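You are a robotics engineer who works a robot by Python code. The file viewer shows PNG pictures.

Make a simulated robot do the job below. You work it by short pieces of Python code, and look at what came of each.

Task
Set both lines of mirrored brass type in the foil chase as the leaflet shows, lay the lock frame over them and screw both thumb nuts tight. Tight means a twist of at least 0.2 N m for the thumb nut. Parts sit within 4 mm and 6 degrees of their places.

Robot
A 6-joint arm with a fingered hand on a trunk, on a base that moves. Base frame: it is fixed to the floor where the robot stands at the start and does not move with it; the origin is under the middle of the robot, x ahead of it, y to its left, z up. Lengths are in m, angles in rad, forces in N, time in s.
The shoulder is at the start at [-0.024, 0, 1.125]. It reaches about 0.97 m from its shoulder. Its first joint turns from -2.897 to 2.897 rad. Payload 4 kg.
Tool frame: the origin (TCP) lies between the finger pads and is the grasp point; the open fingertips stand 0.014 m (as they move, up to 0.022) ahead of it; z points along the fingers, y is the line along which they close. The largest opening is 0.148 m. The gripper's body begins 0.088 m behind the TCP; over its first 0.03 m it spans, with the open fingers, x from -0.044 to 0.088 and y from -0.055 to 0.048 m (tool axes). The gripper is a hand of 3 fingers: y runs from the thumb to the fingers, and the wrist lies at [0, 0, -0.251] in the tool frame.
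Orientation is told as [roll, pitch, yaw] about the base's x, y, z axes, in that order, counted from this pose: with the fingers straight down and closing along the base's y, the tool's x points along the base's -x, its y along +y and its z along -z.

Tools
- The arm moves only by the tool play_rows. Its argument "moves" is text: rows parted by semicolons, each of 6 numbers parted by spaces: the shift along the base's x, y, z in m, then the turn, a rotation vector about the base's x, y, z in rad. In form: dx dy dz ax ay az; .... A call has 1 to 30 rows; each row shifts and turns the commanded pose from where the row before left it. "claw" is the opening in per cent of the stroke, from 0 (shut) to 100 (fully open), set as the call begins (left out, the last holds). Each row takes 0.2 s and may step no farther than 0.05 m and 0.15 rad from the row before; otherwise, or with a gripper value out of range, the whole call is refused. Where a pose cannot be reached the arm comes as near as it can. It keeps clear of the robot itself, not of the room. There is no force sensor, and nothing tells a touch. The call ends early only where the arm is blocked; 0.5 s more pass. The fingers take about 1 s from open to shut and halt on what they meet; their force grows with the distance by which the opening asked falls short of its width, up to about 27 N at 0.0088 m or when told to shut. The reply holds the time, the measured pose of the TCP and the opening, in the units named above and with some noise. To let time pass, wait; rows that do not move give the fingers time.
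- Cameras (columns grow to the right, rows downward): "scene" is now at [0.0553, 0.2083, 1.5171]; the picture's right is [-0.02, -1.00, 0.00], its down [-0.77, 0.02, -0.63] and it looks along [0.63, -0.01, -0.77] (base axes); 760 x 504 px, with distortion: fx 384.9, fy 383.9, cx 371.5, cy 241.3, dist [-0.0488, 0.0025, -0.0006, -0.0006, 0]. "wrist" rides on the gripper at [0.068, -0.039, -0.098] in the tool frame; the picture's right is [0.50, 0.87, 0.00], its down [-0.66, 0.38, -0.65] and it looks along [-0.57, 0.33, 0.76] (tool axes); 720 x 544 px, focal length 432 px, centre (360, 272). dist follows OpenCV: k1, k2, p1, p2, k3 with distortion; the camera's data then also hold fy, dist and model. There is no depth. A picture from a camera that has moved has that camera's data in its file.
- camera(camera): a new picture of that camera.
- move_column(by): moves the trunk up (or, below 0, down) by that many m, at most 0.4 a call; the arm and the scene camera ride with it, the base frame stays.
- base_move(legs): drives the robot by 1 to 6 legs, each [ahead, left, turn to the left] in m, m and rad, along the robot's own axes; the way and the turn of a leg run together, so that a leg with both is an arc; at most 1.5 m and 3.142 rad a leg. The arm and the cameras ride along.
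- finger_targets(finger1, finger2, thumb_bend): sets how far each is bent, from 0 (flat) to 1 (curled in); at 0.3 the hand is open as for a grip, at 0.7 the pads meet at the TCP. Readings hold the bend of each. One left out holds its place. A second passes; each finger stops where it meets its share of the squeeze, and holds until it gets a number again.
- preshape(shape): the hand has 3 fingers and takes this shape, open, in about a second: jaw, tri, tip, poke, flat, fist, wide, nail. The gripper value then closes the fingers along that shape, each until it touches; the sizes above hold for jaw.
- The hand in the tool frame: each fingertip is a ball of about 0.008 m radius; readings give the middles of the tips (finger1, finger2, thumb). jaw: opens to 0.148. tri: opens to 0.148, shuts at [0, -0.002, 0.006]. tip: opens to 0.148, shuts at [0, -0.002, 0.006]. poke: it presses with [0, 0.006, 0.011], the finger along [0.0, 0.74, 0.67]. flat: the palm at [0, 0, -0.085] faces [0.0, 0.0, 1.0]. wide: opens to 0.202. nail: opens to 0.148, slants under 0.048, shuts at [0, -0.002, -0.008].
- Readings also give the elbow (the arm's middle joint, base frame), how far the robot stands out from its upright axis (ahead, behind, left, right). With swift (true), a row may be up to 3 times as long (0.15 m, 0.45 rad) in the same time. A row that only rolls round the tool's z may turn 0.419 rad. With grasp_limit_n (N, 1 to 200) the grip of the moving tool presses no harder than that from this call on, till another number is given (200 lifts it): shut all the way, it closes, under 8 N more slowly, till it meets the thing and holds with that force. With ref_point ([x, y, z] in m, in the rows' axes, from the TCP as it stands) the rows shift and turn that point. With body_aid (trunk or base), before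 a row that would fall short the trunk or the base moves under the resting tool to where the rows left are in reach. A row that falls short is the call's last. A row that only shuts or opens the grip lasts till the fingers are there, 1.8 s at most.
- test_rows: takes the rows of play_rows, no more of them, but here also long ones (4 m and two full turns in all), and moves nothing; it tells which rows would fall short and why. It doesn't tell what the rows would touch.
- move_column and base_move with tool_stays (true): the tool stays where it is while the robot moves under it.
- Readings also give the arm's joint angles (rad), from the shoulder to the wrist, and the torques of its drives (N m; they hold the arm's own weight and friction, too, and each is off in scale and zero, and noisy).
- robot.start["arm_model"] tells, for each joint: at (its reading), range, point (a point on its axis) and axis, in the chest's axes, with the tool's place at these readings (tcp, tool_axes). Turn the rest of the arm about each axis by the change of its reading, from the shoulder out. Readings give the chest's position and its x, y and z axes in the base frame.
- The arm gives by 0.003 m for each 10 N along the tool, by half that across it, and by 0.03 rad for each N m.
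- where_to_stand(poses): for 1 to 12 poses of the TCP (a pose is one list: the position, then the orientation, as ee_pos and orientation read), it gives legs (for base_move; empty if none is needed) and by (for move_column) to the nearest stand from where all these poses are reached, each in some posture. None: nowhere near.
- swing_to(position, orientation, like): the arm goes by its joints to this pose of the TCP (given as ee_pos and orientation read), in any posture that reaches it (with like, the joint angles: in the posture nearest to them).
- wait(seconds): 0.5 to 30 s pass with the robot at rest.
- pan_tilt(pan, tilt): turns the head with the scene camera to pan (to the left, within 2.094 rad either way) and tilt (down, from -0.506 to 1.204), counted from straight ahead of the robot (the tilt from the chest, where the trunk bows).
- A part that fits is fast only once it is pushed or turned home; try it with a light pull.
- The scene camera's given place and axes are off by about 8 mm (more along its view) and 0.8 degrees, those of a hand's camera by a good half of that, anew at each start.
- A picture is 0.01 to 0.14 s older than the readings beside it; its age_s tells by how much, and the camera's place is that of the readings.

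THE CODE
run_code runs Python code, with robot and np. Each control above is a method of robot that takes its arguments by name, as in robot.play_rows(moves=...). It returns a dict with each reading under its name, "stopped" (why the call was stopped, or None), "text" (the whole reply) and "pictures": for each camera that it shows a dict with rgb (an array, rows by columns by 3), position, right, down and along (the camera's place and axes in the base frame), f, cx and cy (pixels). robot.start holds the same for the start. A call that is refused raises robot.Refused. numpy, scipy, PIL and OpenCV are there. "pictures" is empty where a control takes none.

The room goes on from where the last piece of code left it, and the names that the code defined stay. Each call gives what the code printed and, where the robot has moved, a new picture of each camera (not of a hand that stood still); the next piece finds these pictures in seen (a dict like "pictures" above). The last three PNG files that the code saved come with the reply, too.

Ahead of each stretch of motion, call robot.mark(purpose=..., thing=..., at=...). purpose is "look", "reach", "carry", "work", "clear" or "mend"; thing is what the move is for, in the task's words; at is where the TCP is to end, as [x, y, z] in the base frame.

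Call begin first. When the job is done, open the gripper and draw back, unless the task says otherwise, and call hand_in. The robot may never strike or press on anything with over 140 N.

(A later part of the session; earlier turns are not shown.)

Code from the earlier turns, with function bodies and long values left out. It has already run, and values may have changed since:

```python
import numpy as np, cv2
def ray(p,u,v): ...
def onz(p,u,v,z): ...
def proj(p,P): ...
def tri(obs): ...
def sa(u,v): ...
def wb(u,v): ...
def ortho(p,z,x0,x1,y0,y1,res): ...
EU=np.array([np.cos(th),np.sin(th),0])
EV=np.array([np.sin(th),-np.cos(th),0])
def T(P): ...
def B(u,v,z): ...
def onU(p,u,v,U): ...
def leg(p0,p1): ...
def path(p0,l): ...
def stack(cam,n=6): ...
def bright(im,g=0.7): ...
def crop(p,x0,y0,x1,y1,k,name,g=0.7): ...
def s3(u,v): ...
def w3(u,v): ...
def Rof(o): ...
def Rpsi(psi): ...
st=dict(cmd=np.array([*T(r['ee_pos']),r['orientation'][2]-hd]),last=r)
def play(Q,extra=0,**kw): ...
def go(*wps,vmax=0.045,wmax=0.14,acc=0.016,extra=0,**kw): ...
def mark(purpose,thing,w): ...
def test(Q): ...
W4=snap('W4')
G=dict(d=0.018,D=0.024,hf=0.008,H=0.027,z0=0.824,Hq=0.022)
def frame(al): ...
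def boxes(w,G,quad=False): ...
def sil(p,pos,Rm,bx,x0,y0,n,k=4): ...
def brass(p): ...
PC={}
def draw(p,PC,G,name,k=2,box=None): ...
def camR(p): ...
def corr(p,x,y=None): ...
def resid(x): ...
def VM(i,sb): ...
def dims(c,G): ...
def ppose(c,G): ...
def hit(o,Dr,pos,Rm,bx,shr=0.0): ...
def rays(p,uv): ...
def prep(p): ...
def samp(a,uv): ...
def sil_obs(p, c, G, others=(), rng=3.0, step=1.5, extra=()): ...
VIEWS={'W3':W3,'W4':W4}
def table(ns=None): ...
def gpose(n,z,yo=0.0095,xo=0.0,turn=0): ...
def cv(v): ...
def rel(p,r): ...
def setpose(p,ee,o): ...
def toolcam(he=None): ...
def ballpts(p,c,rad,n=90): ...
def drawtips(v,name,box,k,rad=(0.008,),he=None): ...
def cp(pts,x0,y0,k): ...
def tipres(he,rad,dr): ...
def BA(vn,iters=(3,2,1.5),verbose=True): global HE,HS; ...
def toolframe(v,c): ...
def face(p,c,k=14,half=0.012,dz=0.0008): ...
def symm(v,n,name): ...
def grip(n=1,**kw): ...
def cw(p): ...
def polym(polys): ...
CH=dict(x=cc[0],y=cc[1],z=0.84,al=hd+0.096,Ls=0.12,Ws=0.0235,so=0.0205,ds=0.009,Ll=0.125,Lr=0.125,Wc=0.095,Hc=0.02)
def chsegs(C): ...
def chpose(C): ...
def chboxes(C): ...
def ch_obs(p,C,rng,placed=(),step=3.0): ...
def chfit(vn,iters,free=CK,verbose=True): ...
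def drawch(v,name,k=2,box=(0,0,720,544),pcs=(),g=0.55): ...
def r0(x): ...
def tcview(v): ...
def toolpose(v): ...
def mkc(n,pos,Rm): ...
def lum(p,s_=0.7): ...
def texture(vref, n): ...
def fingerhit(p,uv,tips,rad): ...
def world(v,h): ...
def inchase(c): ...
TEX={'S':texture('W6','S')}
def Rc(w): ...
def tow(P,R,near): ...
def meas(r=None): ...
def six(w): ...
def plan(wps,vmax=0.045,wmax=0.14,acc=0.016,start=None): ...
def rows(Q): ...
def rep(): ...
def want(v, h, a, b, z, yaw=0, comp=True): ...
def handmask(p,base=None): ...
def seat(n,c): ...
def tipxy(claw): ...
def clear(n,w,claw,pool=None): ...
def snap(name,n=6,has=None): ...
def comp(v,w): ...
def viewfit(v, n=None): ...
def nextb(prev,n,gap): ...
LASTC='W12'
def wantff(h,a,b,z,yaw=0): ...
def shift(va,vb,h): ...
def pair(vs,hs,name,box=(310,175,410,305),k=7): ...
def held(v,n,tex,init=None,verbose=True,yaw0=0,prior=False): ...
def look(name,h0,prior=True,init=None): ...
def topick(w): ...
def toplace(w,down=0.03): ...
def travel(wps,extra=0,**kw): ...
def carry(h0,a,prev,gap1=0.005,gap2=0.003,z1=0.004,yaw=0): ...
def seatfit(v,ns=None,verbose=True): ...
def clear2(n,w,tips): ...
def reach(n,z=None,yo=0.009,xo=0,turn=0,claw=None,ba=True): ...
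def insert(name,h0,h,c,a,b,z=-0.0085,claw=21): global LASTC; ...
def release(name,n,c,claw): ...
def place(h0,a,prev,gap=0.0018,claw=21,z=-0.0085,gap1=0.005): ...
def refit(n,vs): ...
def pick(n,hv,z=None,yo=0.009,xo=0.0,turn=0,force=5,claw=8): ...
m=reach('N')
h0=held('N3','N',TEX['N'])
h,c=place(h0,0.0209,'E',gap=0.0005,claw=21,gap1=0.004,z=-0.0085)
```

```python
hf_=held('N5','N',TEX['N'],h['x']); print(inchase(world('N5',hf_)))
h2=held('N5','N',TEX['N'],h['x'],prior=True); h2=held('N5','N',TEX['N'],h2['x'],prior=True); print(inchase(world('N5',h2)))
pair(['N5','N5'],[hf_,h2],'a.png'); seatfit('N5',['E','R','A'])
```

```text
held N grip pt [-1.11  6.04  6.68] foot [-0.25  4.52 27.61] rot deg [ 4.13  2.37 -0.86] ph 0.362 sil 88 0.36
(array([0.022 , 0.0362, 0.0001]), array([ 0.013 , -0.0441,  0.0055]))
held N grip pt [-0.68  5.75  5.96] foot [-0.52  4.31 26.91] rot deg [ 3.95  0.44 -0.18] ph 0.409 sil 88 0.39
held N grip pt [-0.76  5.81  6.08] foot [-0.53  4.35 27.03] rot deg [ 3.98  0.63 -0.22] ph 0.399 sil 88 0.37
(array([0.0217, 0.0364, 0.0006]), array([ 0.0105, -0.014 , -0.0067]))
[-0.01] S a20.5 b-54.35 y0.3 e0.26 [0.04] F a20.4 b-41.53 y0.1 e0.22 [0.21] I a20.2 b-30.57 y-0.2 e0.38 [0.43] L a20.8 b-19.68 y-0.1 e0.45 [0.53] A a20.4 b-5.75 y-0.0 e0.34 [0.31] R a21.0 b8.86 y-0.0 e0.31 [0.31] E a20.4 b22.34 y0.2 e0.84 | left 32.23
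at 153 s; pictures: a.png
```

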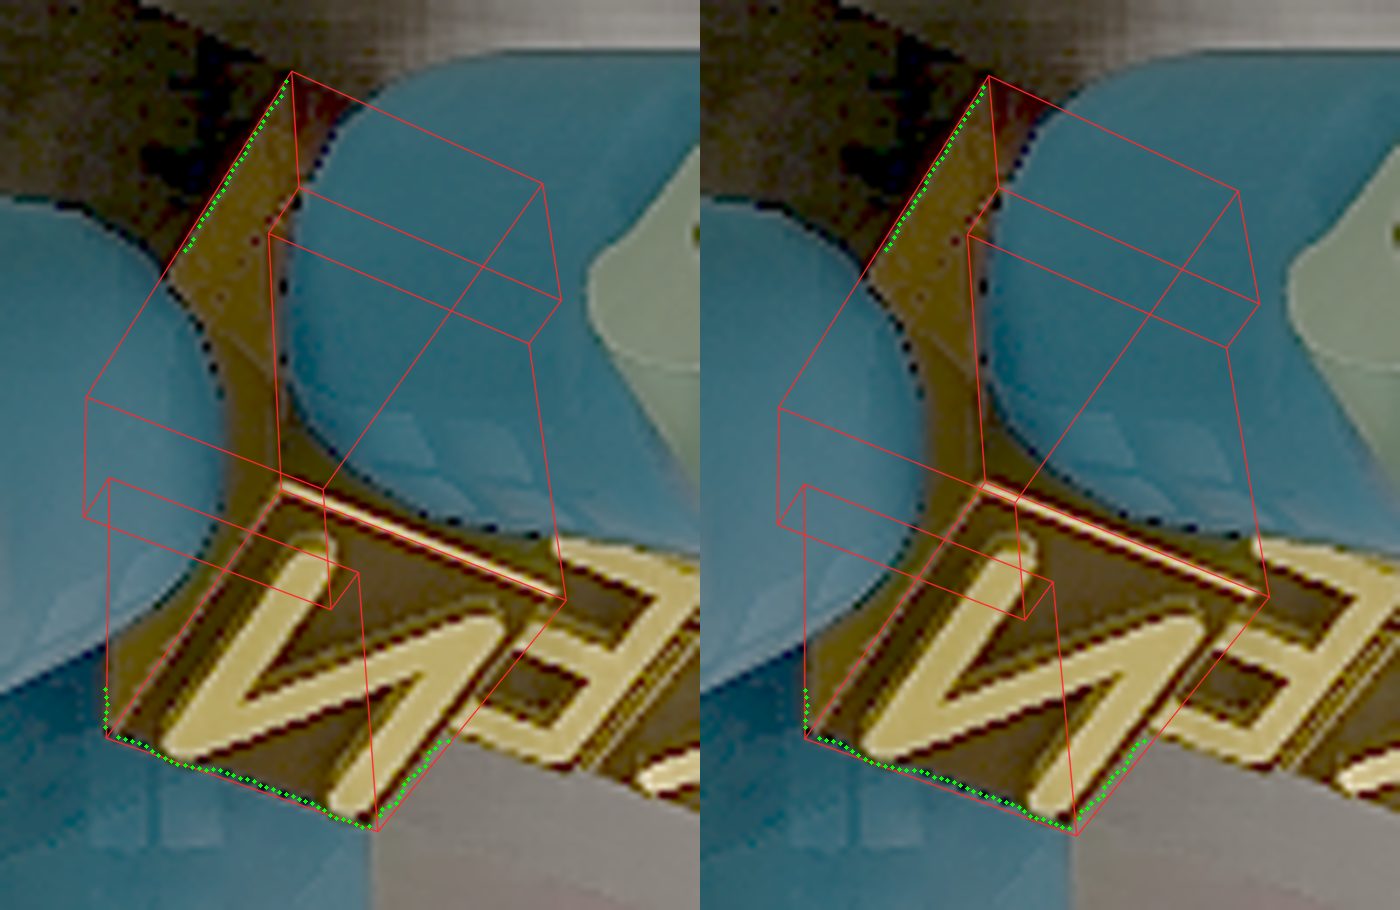

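```python
def insert(name,h0,h,c,a,b,z=-0.0085,claw=21):
    global LASTC
    n=h0['n']; p,_=inchase(c); _,Rch=chpose(CH); d=Rch@[np.clip(a-p[0],-.001,.001),np.clip(b-p[1],-.001,.001),0]
    w1=st['cmd'].copy(); w1[:2]+=[d@EU,d@EV]; w2=w1.copy(); w2[2]=st['cmd'][2]+z-p[2]
    Q=np.array([st['cmd'],w1]+[w1+(w2-w1)*t for t in(0.08,0.3,0.7,1)]); play(Q); rep()
    hb=h; h,c=look(name+'i',hb); p,rv=inchase(c); sh=shift(hb['v'],name+'i',hb)
    if p[2]>z+0.002 or np.hypot(*sh[:2])>3.0: print('NOT IN'); drawch(name+'i','a.png',5,(260,140,560,380),[c]); return h,c
    LASTC=name+'i'; release(name+'r',n,c,claw); return h,c
h,c=insert('N6',h0,h,c,0.0209,nextb('E','N',0.0005),claw=21)
```

```text
t 153.9 at [ 0.3135  0.3346  0.8587 -3.0545] err mm [ 0.3  1.1 -0.8] mrad [-2. -2. -4.] w 0.0118 q7 1.134 tips [[14.5, 5.0, 5.9], [-13.9, 4.3, 5.7], [0.1, -8.7, 4.0]]
N6i view corr [-0.6  1.   0.2 -0.7  1.2 -2.6] shift px [-0.78 -0.45  0.01  0.01]
held N grip pt [-0.63  5.57  5.97] foot [-0.49  4.39 26.94] rot deg [ 3.23  0.39 -0.08] ph 0.365 sil 71 0.28
in chase mm [20.52 36.63 -8.52] deg [-0.18 -0.56 -0.49]
t 155.0 at [ 0.3135  0.3346  0.859  -3.0535] err mm [ 0.3  1.  -0.5] mrad [-1. -3. -2.] w 0.0323 q7 1.136 tips [[21.2, 11.2, 6.0], [-21.1, 12.0, 5.8], [0.2, -24.3, 6.5]]
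tips [[0.0212, 0.0112, 0.006], [-0.0211, 0.012, 0.0058], [0.0002, -0.0243, 0.0065]] [0.61, 0.61, 0.62] None
[-0.01] S a20.5 b-54.35 y0.3 e0.26 [0.04] F a20.4 b-41.53 y0.1 e0.22 [0.21] I a20.2 b-30.57 y-0.2 e0.38 [0.46] L a20.8 b-19.65 y1.8 e0.50 [0.43] A a20.4 b-5.82 y-0.1 e0.36 [0.35] R a21.1 b8.83 y-0.1 e0.27 [0.26] E a20.3 b22.26 y0.2 e0.24 [-0.07] N a20.3 b35.78 y-0.2 e0.29 | left 18.06
at 155 s; pictures: scene, wrist, a.png
```

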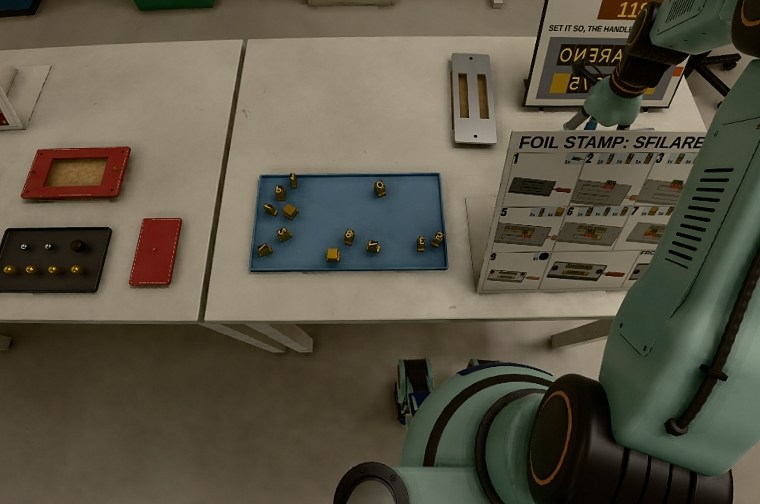

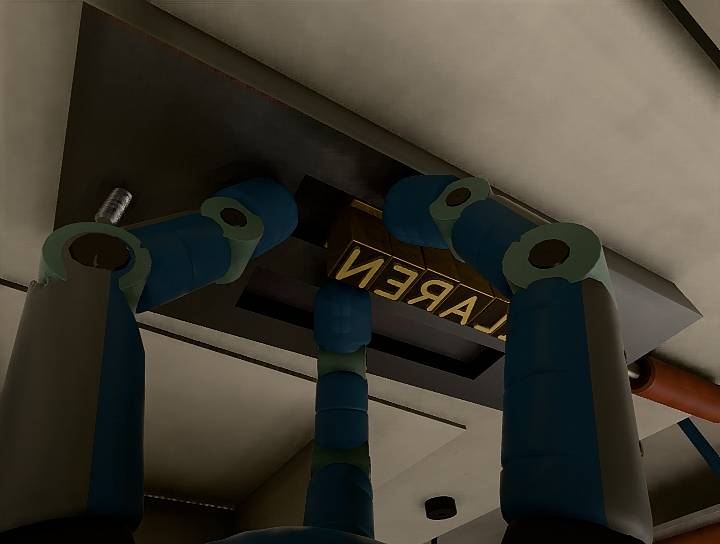

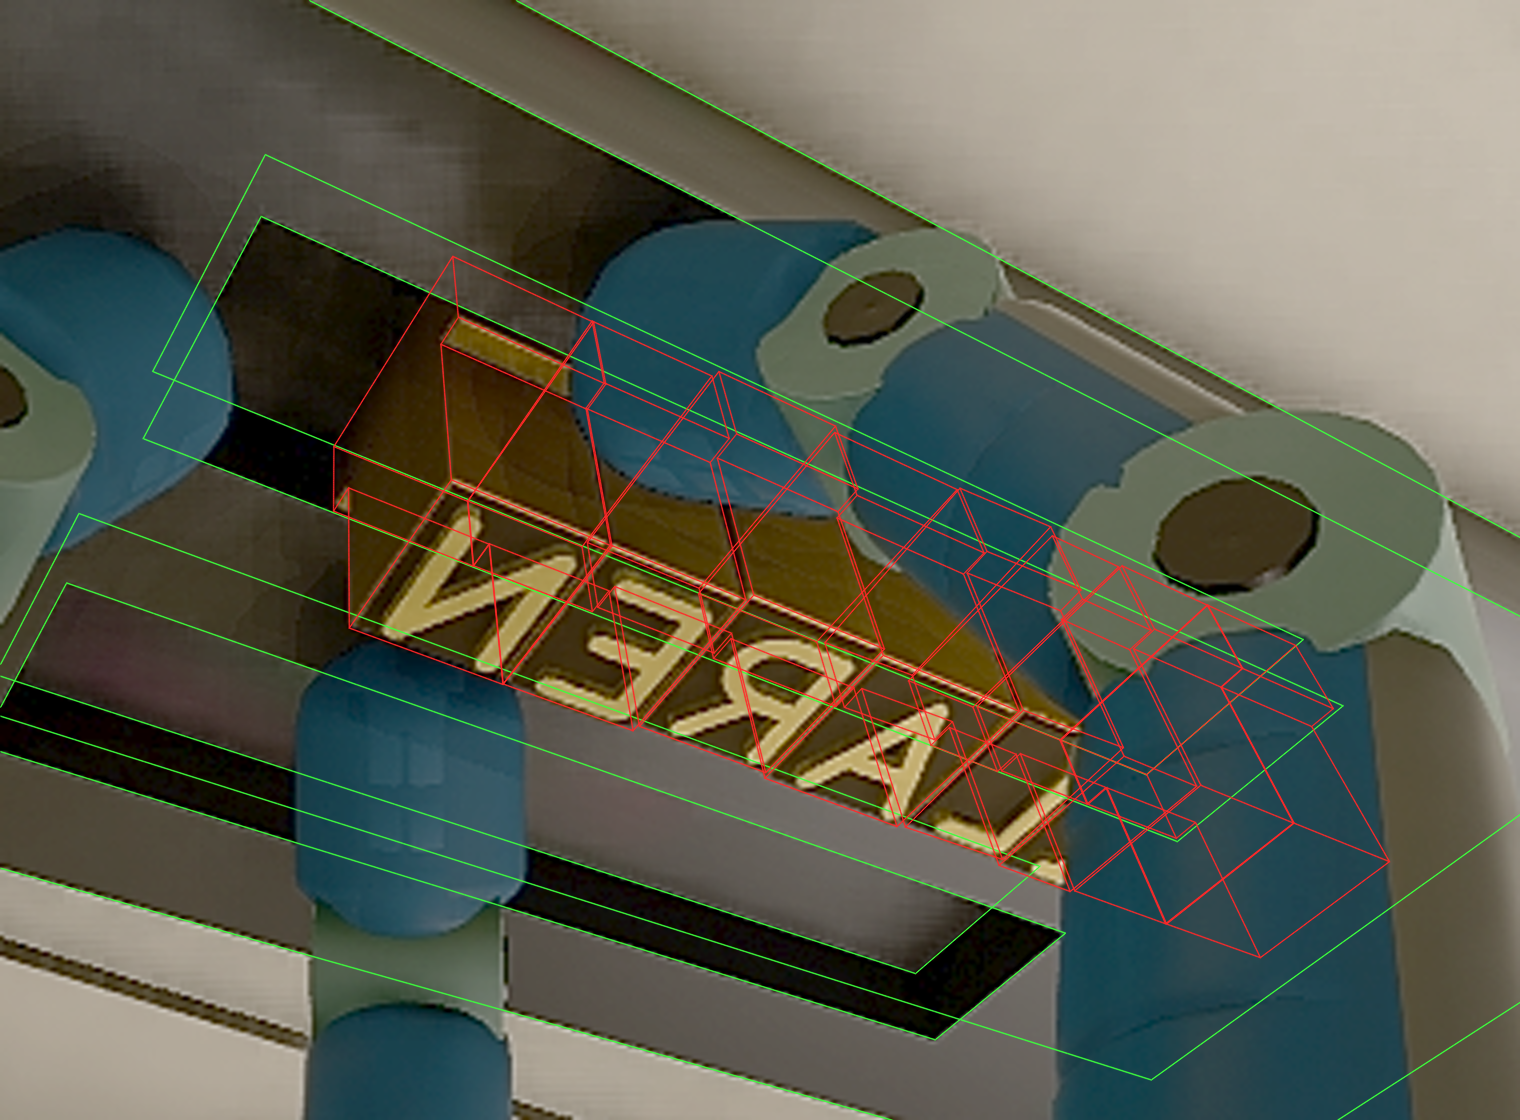

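```python
m=reach('O',yo=0.0095)
if m>1.2: h0=pick('O','O1',yo=0.0095,claw=6.5); symm('O2','O','b.png')
```

```text
rows 16 wmax 0.14
t 158.6 at [ 0.7375  0.2198  0.8742 -2.6684] err mm [ 1.  -2.2 -0.9] mrad [ 2. -3. -2.] w 0.0323 q7 1.663 tips [[21.2, 11.2, 6.0], [-21.1, 12.0, 5.8], [0.2, -24.3, 6.5]]
O1 corr [ 0.3 -1.6  0.9 -1.9 -2.5  0.3] O n 122 mad 0.22 in tool [-0.  10.2 50.9] yaw 0.1
O      [0.7281 0.2262] al 27.1 w 15.46
[ 0.0052 -0.0005 -0.0078  0.0026  0.006   0.004 ] 0.8241572039258889
['4.2 O', '4.1 O', '17.8 O']
t 159.5 at [ 0.7362  0.2233  0.8511 -2.6684] err mm [ 0.2  0.6 -0.2] mrad [ 2. -3. -5.] w 0.0323 q7 1.667 tips [[21.2, 11.2, 6.0], [-21.1, 12.0, 5.8], [0.2, -24.3, 6.5]]
O2 corr [-0.1  0.1  0.7  0.4 -1.2 -0.4] O n 154 mad 0.19 in tool [-1.   8.6 27.6] yaw -0.0
refit O al 26.9 w 15.60 mad 0.18
t 160.8 at [ 0.7362  0.2231  0.8511 -2.6684] err mm [ 0.2  0.4 -0.2] mrad [ 2. -3. -5.] w 0.0169 q7 1.667 tips [[13.2, 6.8, 5.1], [-15.1, 6.3, 5.0], [0.3, -11.5, 2.7]]
tips [[0.0132, 0.0068, 0.0051], [-0.0151, 0.0063, 0.005], [0.0003, -0.0115, 0.0027]] [0.66, 0.66, 0.67] None
held O grip pt [-0.34  5.78  5.89] foot [-0.09  5.11 26.88] rot deg [1.84 0.68 0.12] ph 0.126 sil 142 0.14
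at 161 s; pictures: scene, wrist, a.png, b.png
```

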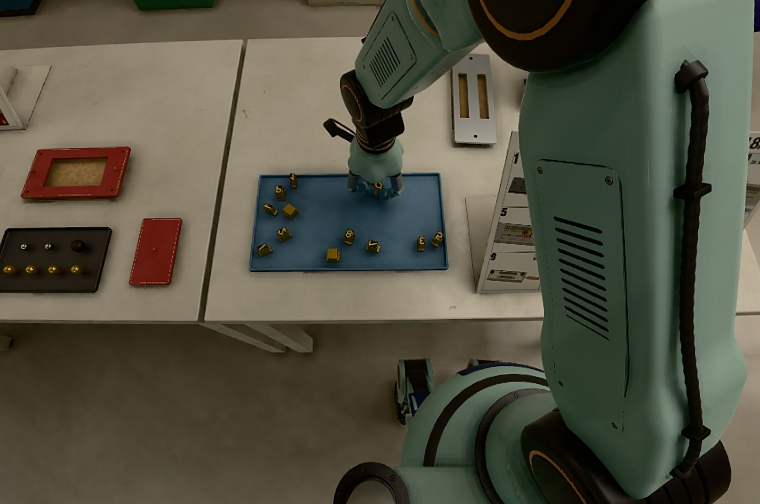

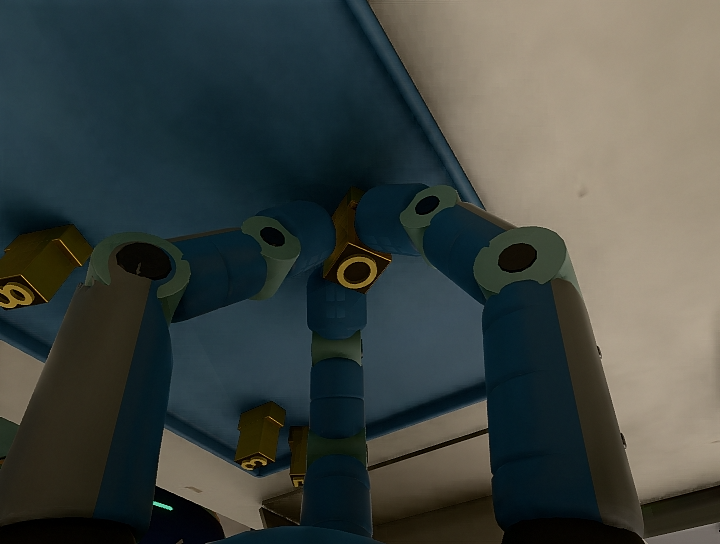

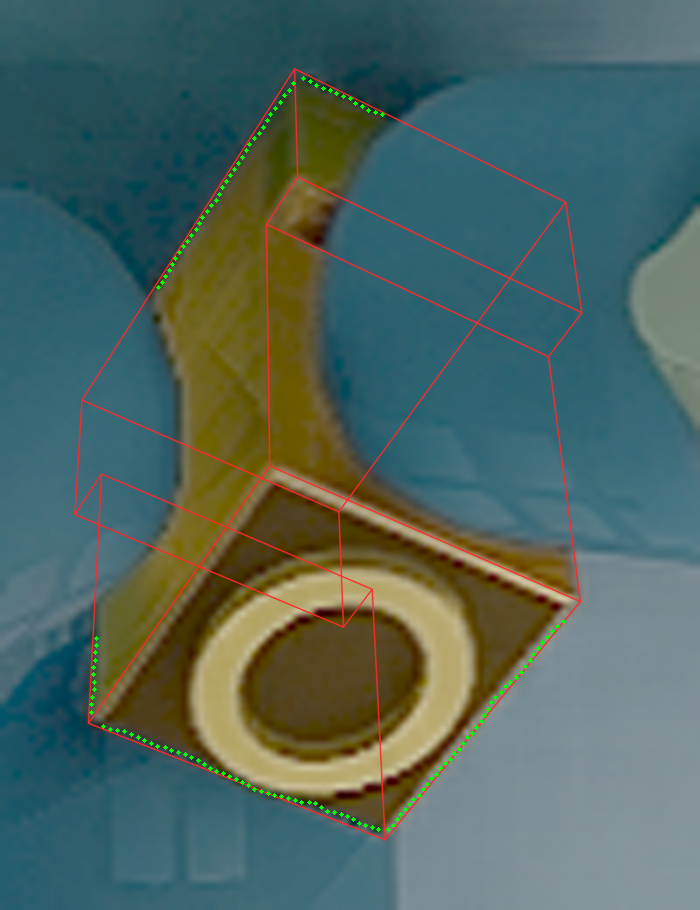

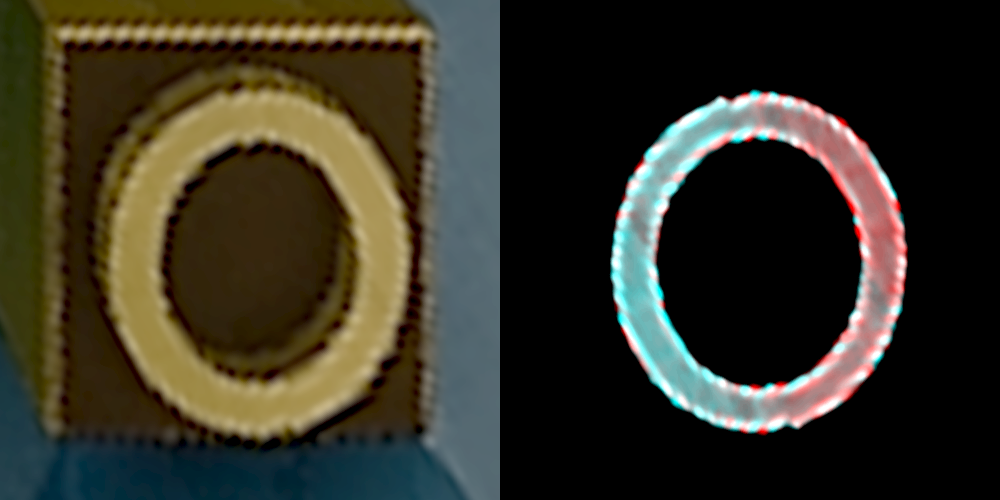

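```python
snap('O3'); h0=held('O3','O',TEX['O'],h0['x'])
h,c=place(h0,0.0209,'N',gap=0.0012,claw=22,gap1=0.0035,z=-0.0085)
```

```text
held O grip pt [-0.33  5.6   5.72] foot [ 0.06  4.92 26.7 ] rot deg [ 1.86  1.07 -0.4 ] ph 0.137 sil 141 0.18
rows 16 wmax 0.14
t 166.8 at [ 0.3316  0.3332  0.8708 -3.0531] err mm [ 1.2  0.9 -1.1] mrad [-1.  0. -4.] w 0.0171 q7 1.133 tips [[13.6, 6.0, 5.1], [-15.1, 6.3, 5.0], [-0.3, -10.1, 3.0]]
O4 view corr [-1.6  0.8  0.9 -0.3 -1.3 -2.3] shift px [-0.12 -0.36 -0.   -0.  ]
held O grip pt [-0.32  5.59  5.87] foot [ 0.09  4.96 26.85] rot deg [ 1.71  1.13 -0.71] ph 0.152 sil 86 0.25
in chase mm [20.44 54.15  4.23] deg [ 0.05 -0.08  0.23]
t 169.0 at [ 0.3273  0.3324  0.8684 -3.0531] err mm [-0.9 -0.6 -0.5] mrad [ 2. -0. -5.] w 0.0171 q7 1.129 tips [[13.6, 6.0, 5.1], [-15.1, 6.3, 5.0], [-0.3, -10.1, 3.0]]
O5 view corr [ 0.6  0.5  0.1 -0.4 -1.2 -2.1] shift px [-0.16 -0.38 -0.   -0.01]
held O grip pt [-0.3   5.56  5.85] foot [ 0.11  4.91 26.83] rot deg [ 1.79  1.14 -0.7 ] ph 0.155 sil 101 0.19
in chase mm [20.74 51.68  1.05] deg [ 0.12 -0.1   0.23]
target b 0.05183241010199637
t 172.6 at [ 0.3283  0.3332  0.8587 -3.0531] err mm [-0.1  0.  -0.6] mrad [ 2. -0. -5.] w 0.0171 q7 1.131 tips [[13.6, 6.0, 5.1], [-15.1, 6.3, 5.0], [-0.3, -10.1, 3.0]]
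O6i view corr [-0.2  0.3 -0.1 -0.4 -1.1 -2.1] shift px [-0.02 -0.08  0.   -0.  ]
held O grip pt [-0.29  5.54  5.86] foot [ 0.13  4.84 26.84] rot deg [ 1.88  1.13 -0.63] ph 0.153 sil 50 0.29
in chase mm [21.34 51.83 -8.91] deg [ 0.21 -0.09  0.16]
t 173.9 at [ 0.3282  0.3331  0.859  -3.0531] err mm [-0.2 -0.  -0.3] mrad [ 2. -0. -5.] w 0.0332 q7 1.131 tips [[20.6, 12.1, 5.7], [-21.5, 12.0, 5.6], [0.1, -24.3, 5.4]]
tips [[0.0206, 0.0121, 0.0057], [-0.0215, 0.012, 0.0056], [0.0001, -0.0243, 0.0054]] [0.61, 0.61, 0.61] None
[-0.01] S a20.5 b-54.35 y0.3 e0.26 [0.05] F a20.4 b-41.53 y0.1 e0.22 [0.22] I a20.2 b-30.57 y-0.2 e0.38 [0.47] L a20.8 b-19.65 y1.8 e0.50 [0.29] A a20.4 b-5.96 y0.7 e0.35 [0.34] R a21.0 b8.67 y0.2 e0.29 [0.23] E a20.3 b22.06 y0.0 e0.26 [0.06] N a20.2 b35.60 y-0.3 e0.35 [0.54] O a21.0 b51.00 y0.1 e0.16 | left 2.20
at 174 s; pictures: scene, wrist, a.png
```

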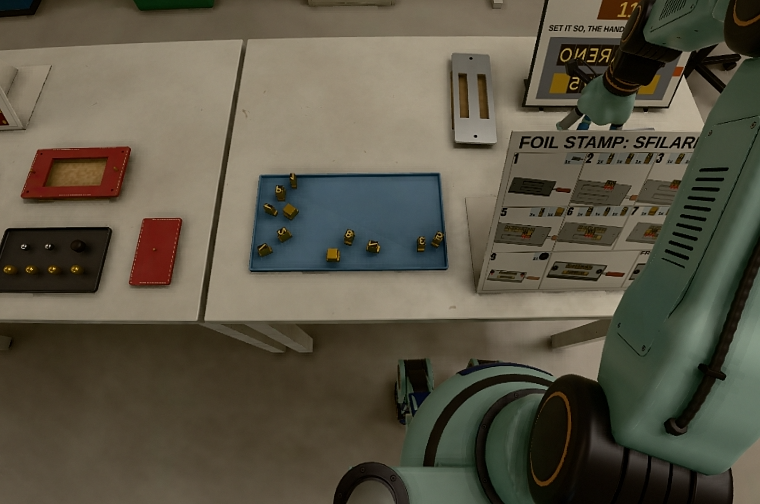

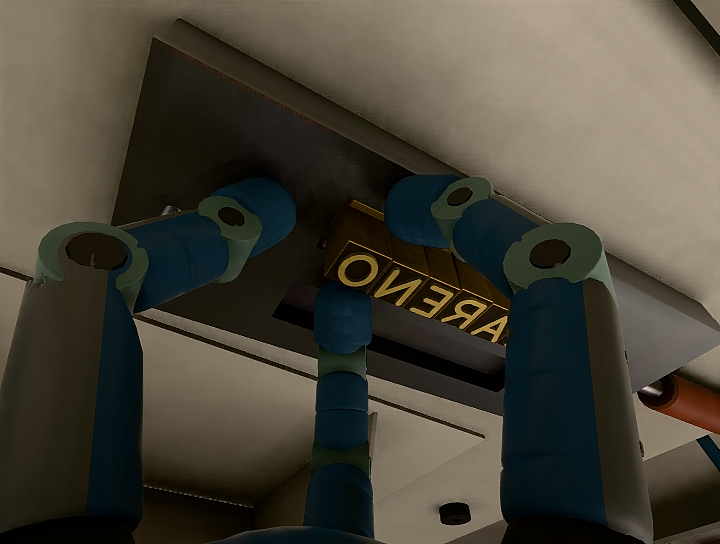

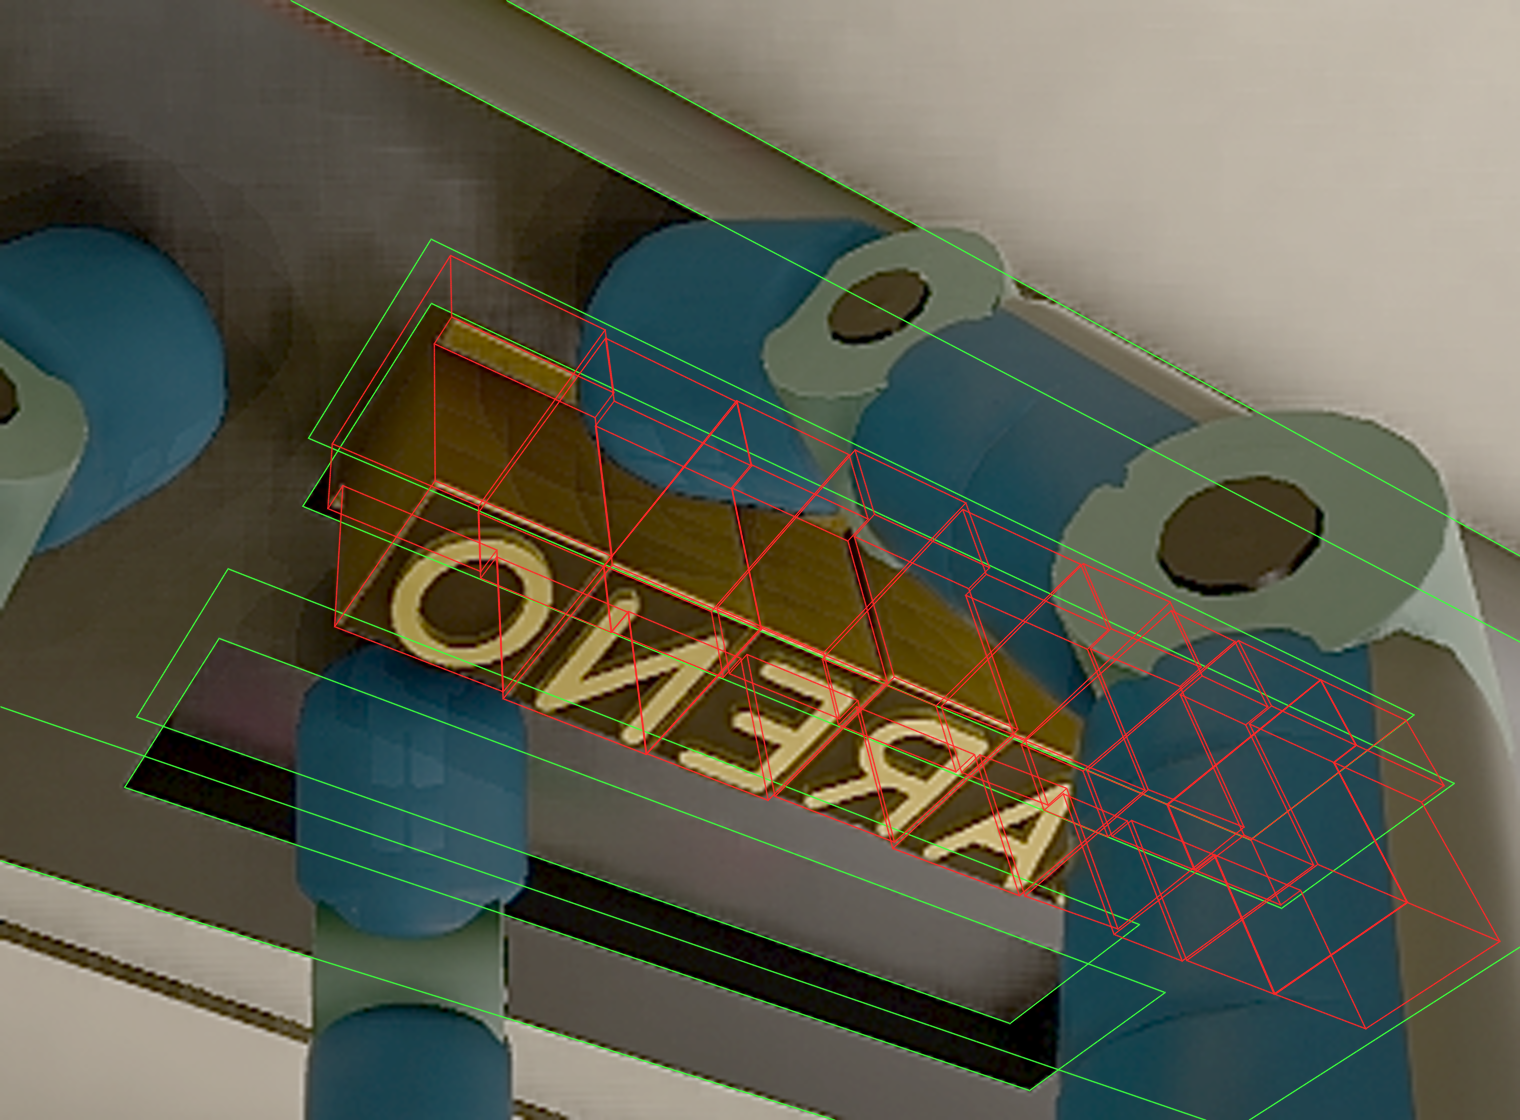

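```python
crop(W4,380,320,440,380,14,'a.png',0.6); crop(VIEWS['L1'],70,0,250,60,8,'b.png',0.6); crop(VIEWS['F1'],420,440,490,500,12,'c.png',0.6)
print(T(onz(*(cv('W4'),404,361),0.829)),T(onz(cv('W4'),404,355,G['z0'])))
```

```text
[0.6079 0.0708 0.829 ] [0.6093 0.0737 0.8242]
at 174 s; pictures: a.png, b.png, c.png
```

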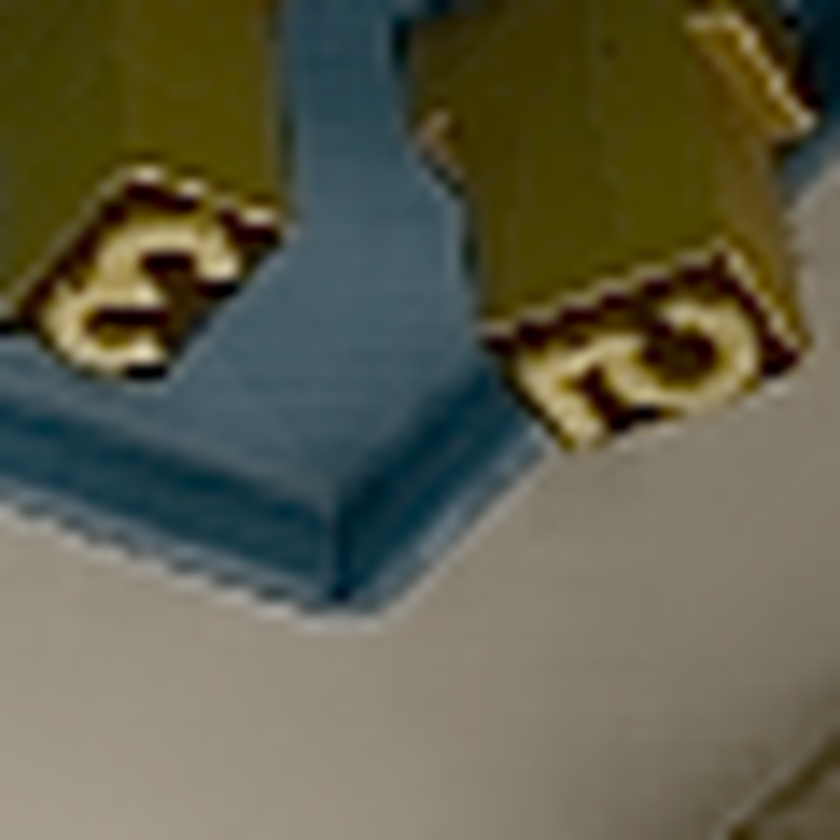

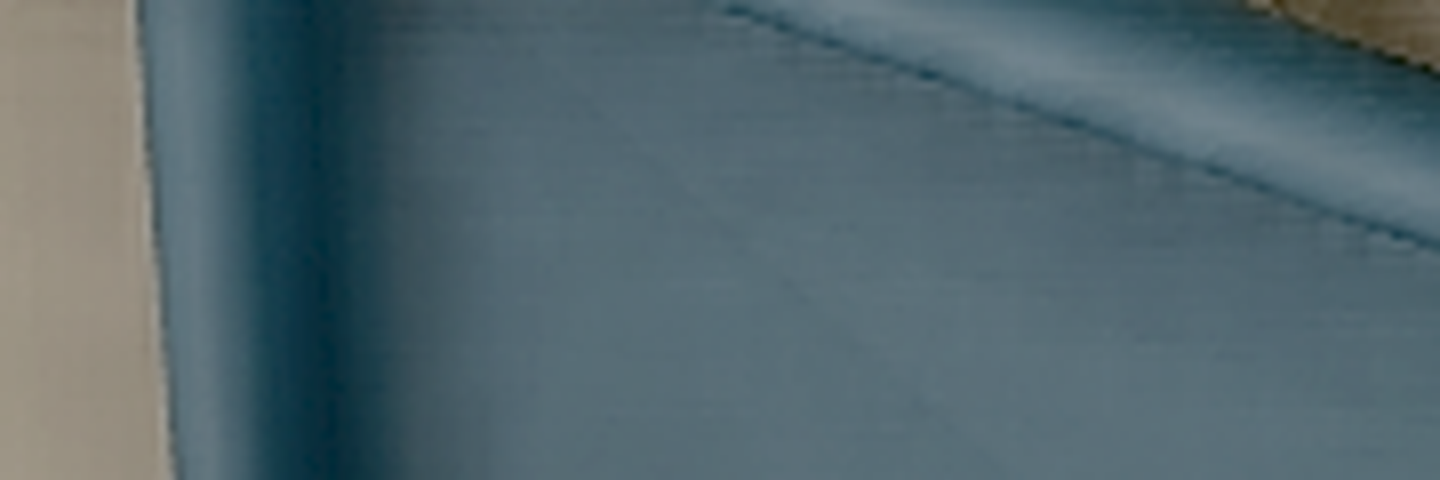

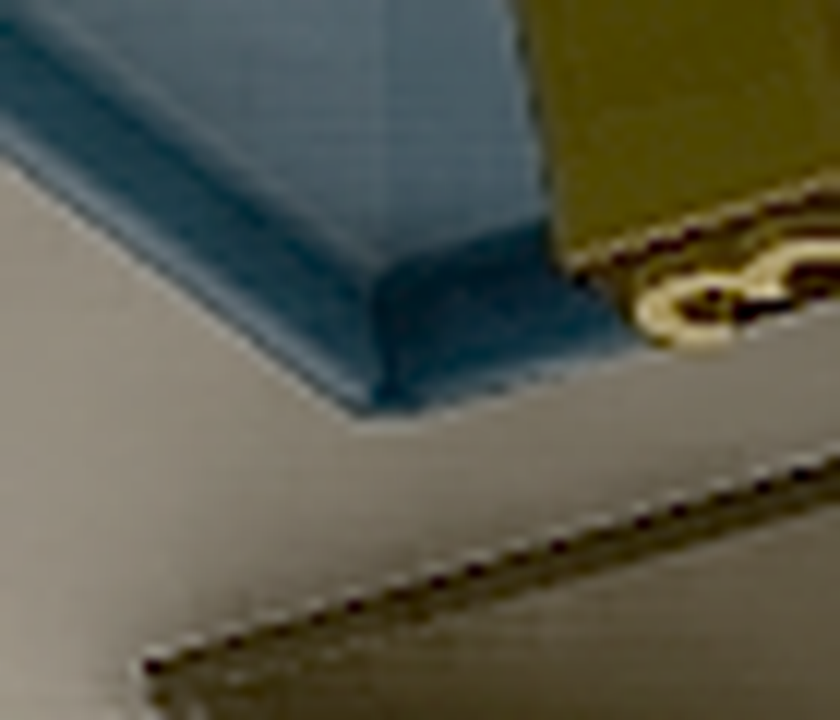

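```python
zg=G['z0']+0.0269; zq=G['z0']+0.0242
m=reach('Qa',z=zq,yo=0.012)
if m>0.5:
    w=comp('Qa1',gpose('Qa',zq,0.012)); go(w,acc=0.012)
    snap('Qa2'); viewfit('Qa2','Qa'); refit('Qa',['Qa2','Qa1']); TEX['Qa']=texture('Qa2','Qa')
    draw(cv('Qa2'),{'Qa':PC['Qa']},G,'a.png',6,(270,160,450,320))
```

```text
rows 23 wmax 0.14
t 178.8 at [ 0.8884  0.1715  0.874  -0.6212] err mm [ 1.2  0.8 -1.1] mrad [-1. -2. -4.] w 0.0334 q7 -0.049 tips [[20.6, 12.1, 5.7], [-21.5, 12.0, 5.6], [0.1, -24.3, 5.4]]
Qa1 corr [-0.3 -0.1  1.1 -0.2  0.8 -1. ] Qa n 119 mad 0.16 in tool [ 0.2 10.7 50.9] yaw -0.1
Qa     [0.8971 0.1777] al 144.5 w 18.76
[ 0.0053 -0.0005 -0.0079  0.0026  0.0058  0.004 ] 0.8240474694195182
['3.6 Qa', '4.5 Qa', '18.6 Qa']
t 179.9 at [ 0.8871  0.1709  0.85   -0.6212] err mm [0.7 0.8 1.6] mrad [-3. -1. -6.] w 0.0334 q7 -0.04 tips [[20.6, 12.1, 5.7], [-21.5, 12.0, 5.6], [0.1, -24.3, 5.4]]
Qa2 corr [ 0.1  0.8 -1.  -2.2  0.8 -1.9] Qa n 145 mad 0.19 in tool [-0.5 12.  25. ] yaw -0.2
refit Qa al 144.4 w 18.88 mad 0.12
at 180 s; pictures: scene, wrist, a.png
```

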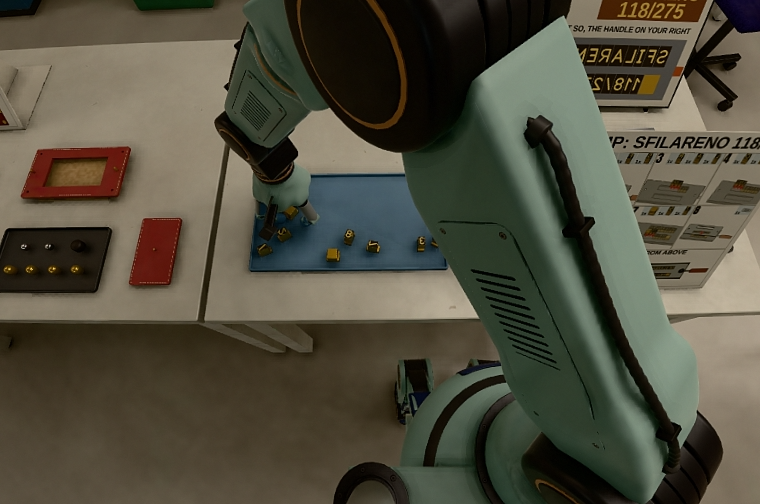

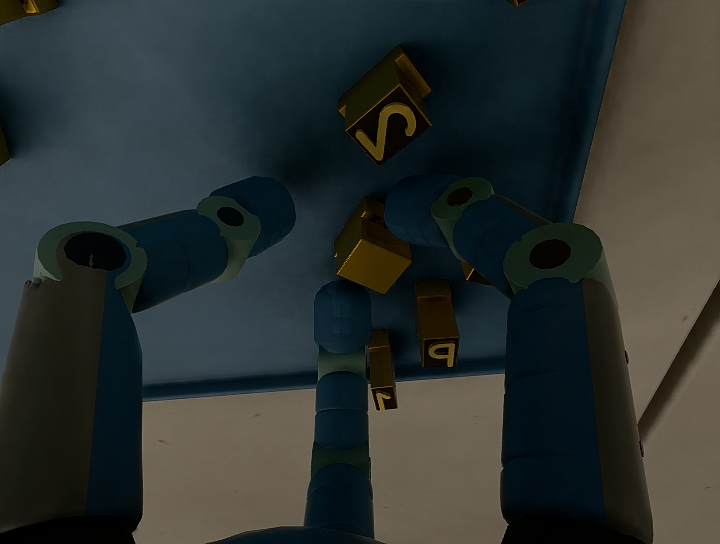

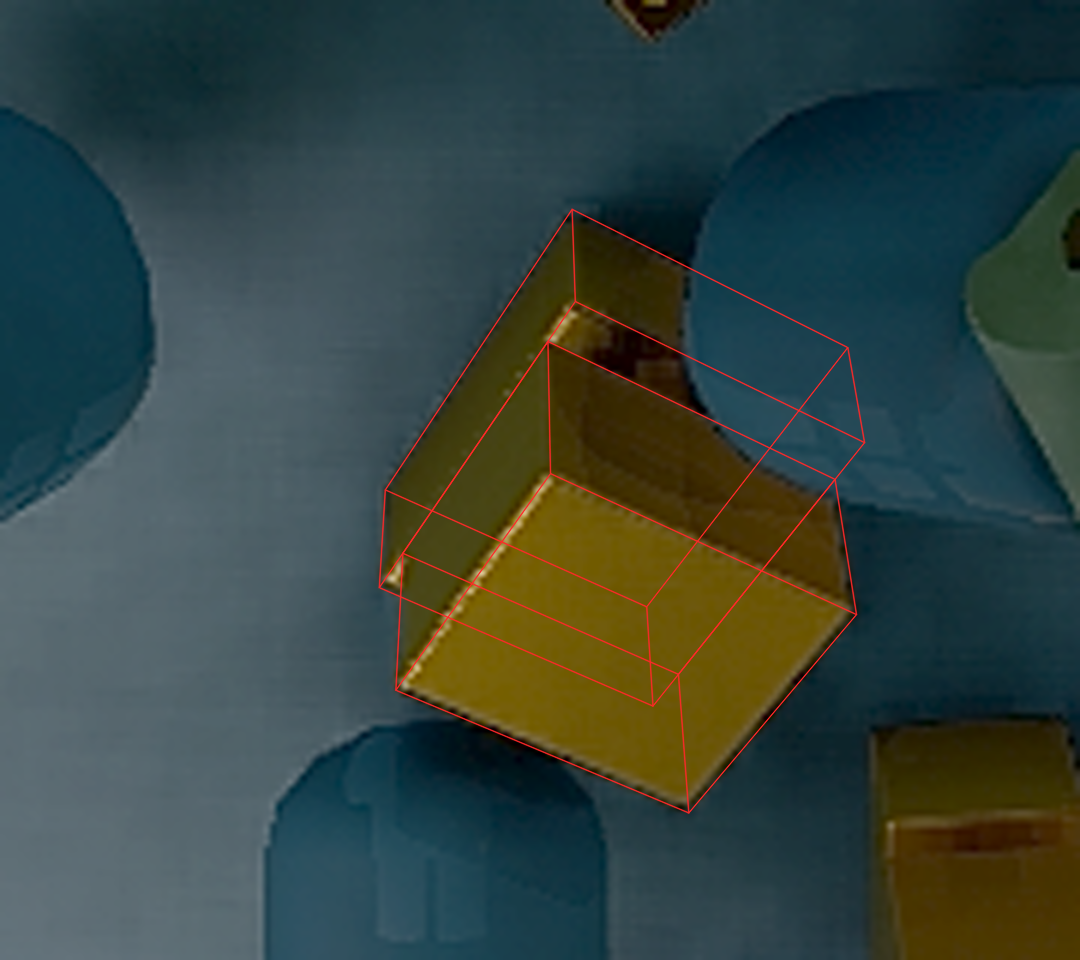

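```python
w=st['cmd'].copy(); w[2]-=0.001; go(w)
r=grip(claw=7,grasp_limit_n=5)
snap('Qa3',2); snap('Qa3'); h0=held('Qa3','Qa',TEX['Qa'],np.r_[-0.0005,0.0085,0.003,0,0,0]); h0=held('Qa3','Qa',TEX['Qa'],h0['x']); pair(['Qa3'],[h0],'a.png',(305,175,420,305))
```

```text
t 180.2 at [ 0.8871  0.1698  0.8478 -0.6212] err mm [ 0.7 -0.3  0.4] mrad [-3. -1. -6.] w 0.0334 q7 -0.04 tips [[20.6, 12.1, 5.7], [-21.5, 12.0, 5.6], [0.1, -24.3, 5.4]]
t 185.4 at [ 0.8872  0.1698  0.8478 -0.6212] err mm [ 0.8 -0.2  0.4] mrad [-3. -1. -6.] w 0.0168 q7 -0.04 tips [[15.0, 5.2, 6.0], [-14.4, 4.1, 6.0], [-0.5, -12.1, 4.1]]
tips [[0.015, 0.0052, 0.006], [-0.0144, 0.0041, 0.006], [-0.0005, -0.0121, 0.0041]] [0.66, 0.66, 0.66] None
held Qa grip pt [0.22 8.23 2.19] foot [ 0.37  7.49 23.17] rot deg [ 2.01  0.42 -0.39] ph 0.403 sil 148 0.09
held Qa grip pt [0.21 8.23 2.2 ] foot [ 0.36  7.49 23.19] rot deg [ 2.02  0.44 -0.38] ph 0.396 sil 148 0.08
at 186 s; pictures: scene, wrist, a.png
```

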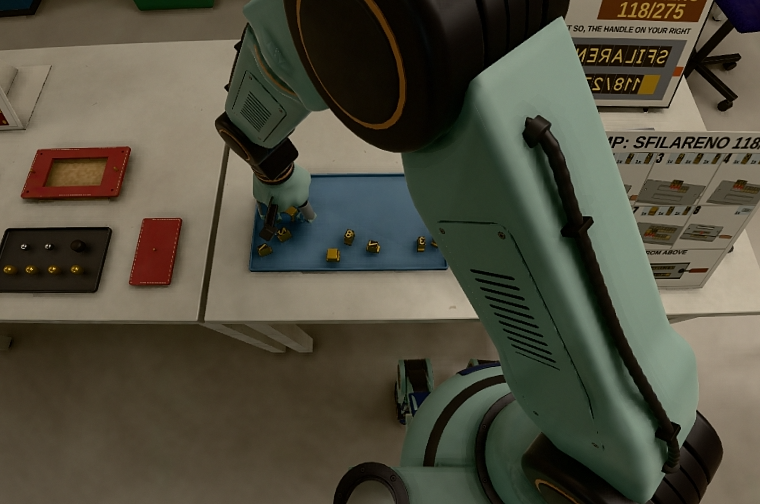

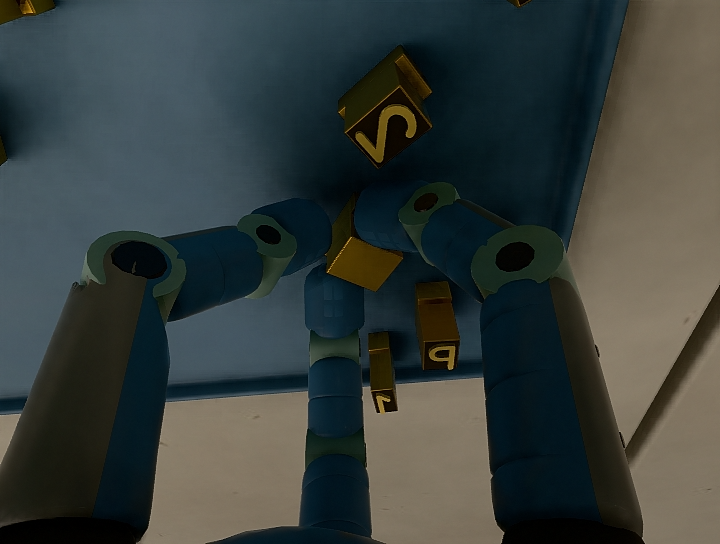

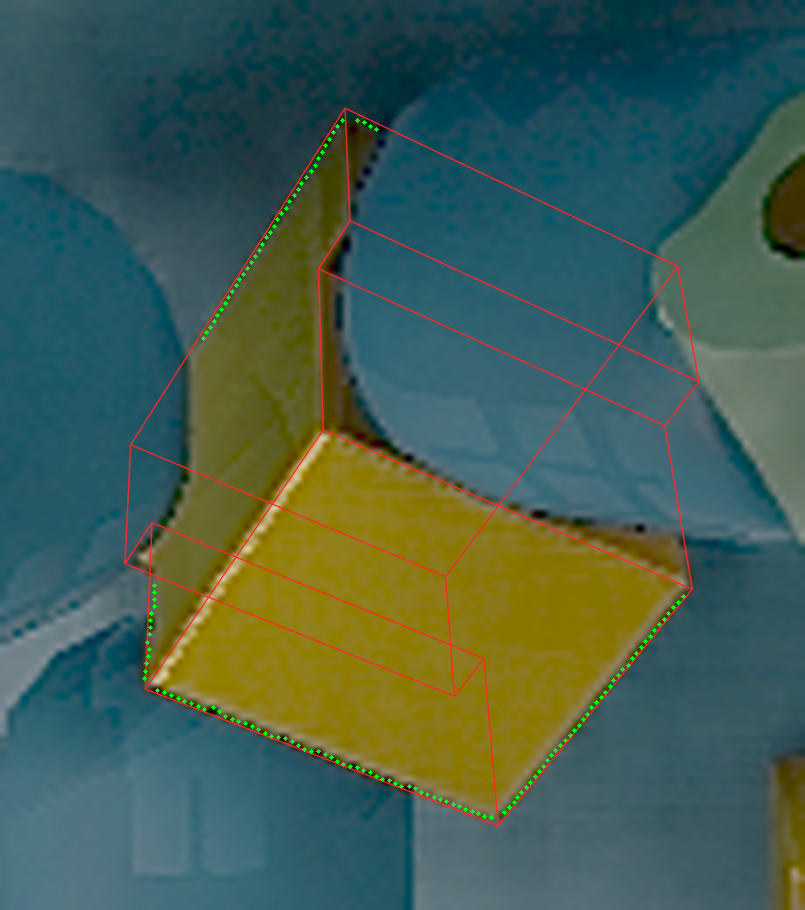

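```python
_shift=shift
def shift(va,vb,h):
    if not PC[h['n']]['q']: return _shift(va,vb,h)
    p=tcview(va); dm=dims(PC[h['n']],G); X=(np.array([0,0,dm[3]])@h['R'].T+h['pos'])
    h2=held(vb,h['n'],TEX[h['n']],h['x'],verbose=False); X2=(np.array([0,0,dm[3]])@h2['R'].T+h2['pos'])
    return np.r_[(proj(p,X2)-proj(p,X))[0],0,0]
h,c=carry(h0,-0.0211,None,gap1=0.003,gap2=0.0015,z1=0.0045)
```

```text
rows 24 wmax 0.14
t 191.0 at [ 0.2261  0.2989  0.8684 -3.0532] err mm [-1.  -0.7 -0.6] mrad [ 0.  1. -1.] w 0.0167 q7 0.922 tips [[15.0, 5.2, 6.0], [-14.4, 4.1, 6.0], [-0.5, -12.1, 4.1]]
Qa4 view corr [ 0.2  1.  -0.6 -0.1 -0.5 -2.5] shift px [ 0.26 -0.48  0.    0.  ]
held Qa grip pt [0.35 8.42 2.42] foot [ 0.53  7.52 23.4 ] rot deg [ 2.44  0.48 -0.47] ph 1.823 sil 112 0.13
in chase mm [-22.17 -48.73   3.84] deg [ 0.4   0.09 -0.03]
t 193.9 at [ 0.226   0.3     0.8656 -3.0522] err mm [ 0.  -0.8 -0.7] mrad [1. 1. 2.] w 0.0167 q7 0.934 tips [[15.0, 5.2, 6.0], [-14.4, 4.1, 6.0], [-0.5, -12.1, 4.1]]
Qa5 view corr [-0.2  0.2 -0.1  1.5 -0.5 -2.4] shift px [ 0.56 -0.59  0.    0.  ]
held Qa grip pt [0.34 8.41 2.42] foot [ 0.5   7.59 23.41] rot deg [ 2.24  0.46 -0.29] ph 1.829 sil 121 0.08
in chase mm [-20.68 -49.87   1.69] deg [-0.33  0.18 -0.15]
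target b -0.05006169811831077
at 194 s; pictures: scene, wrist, a.png
```

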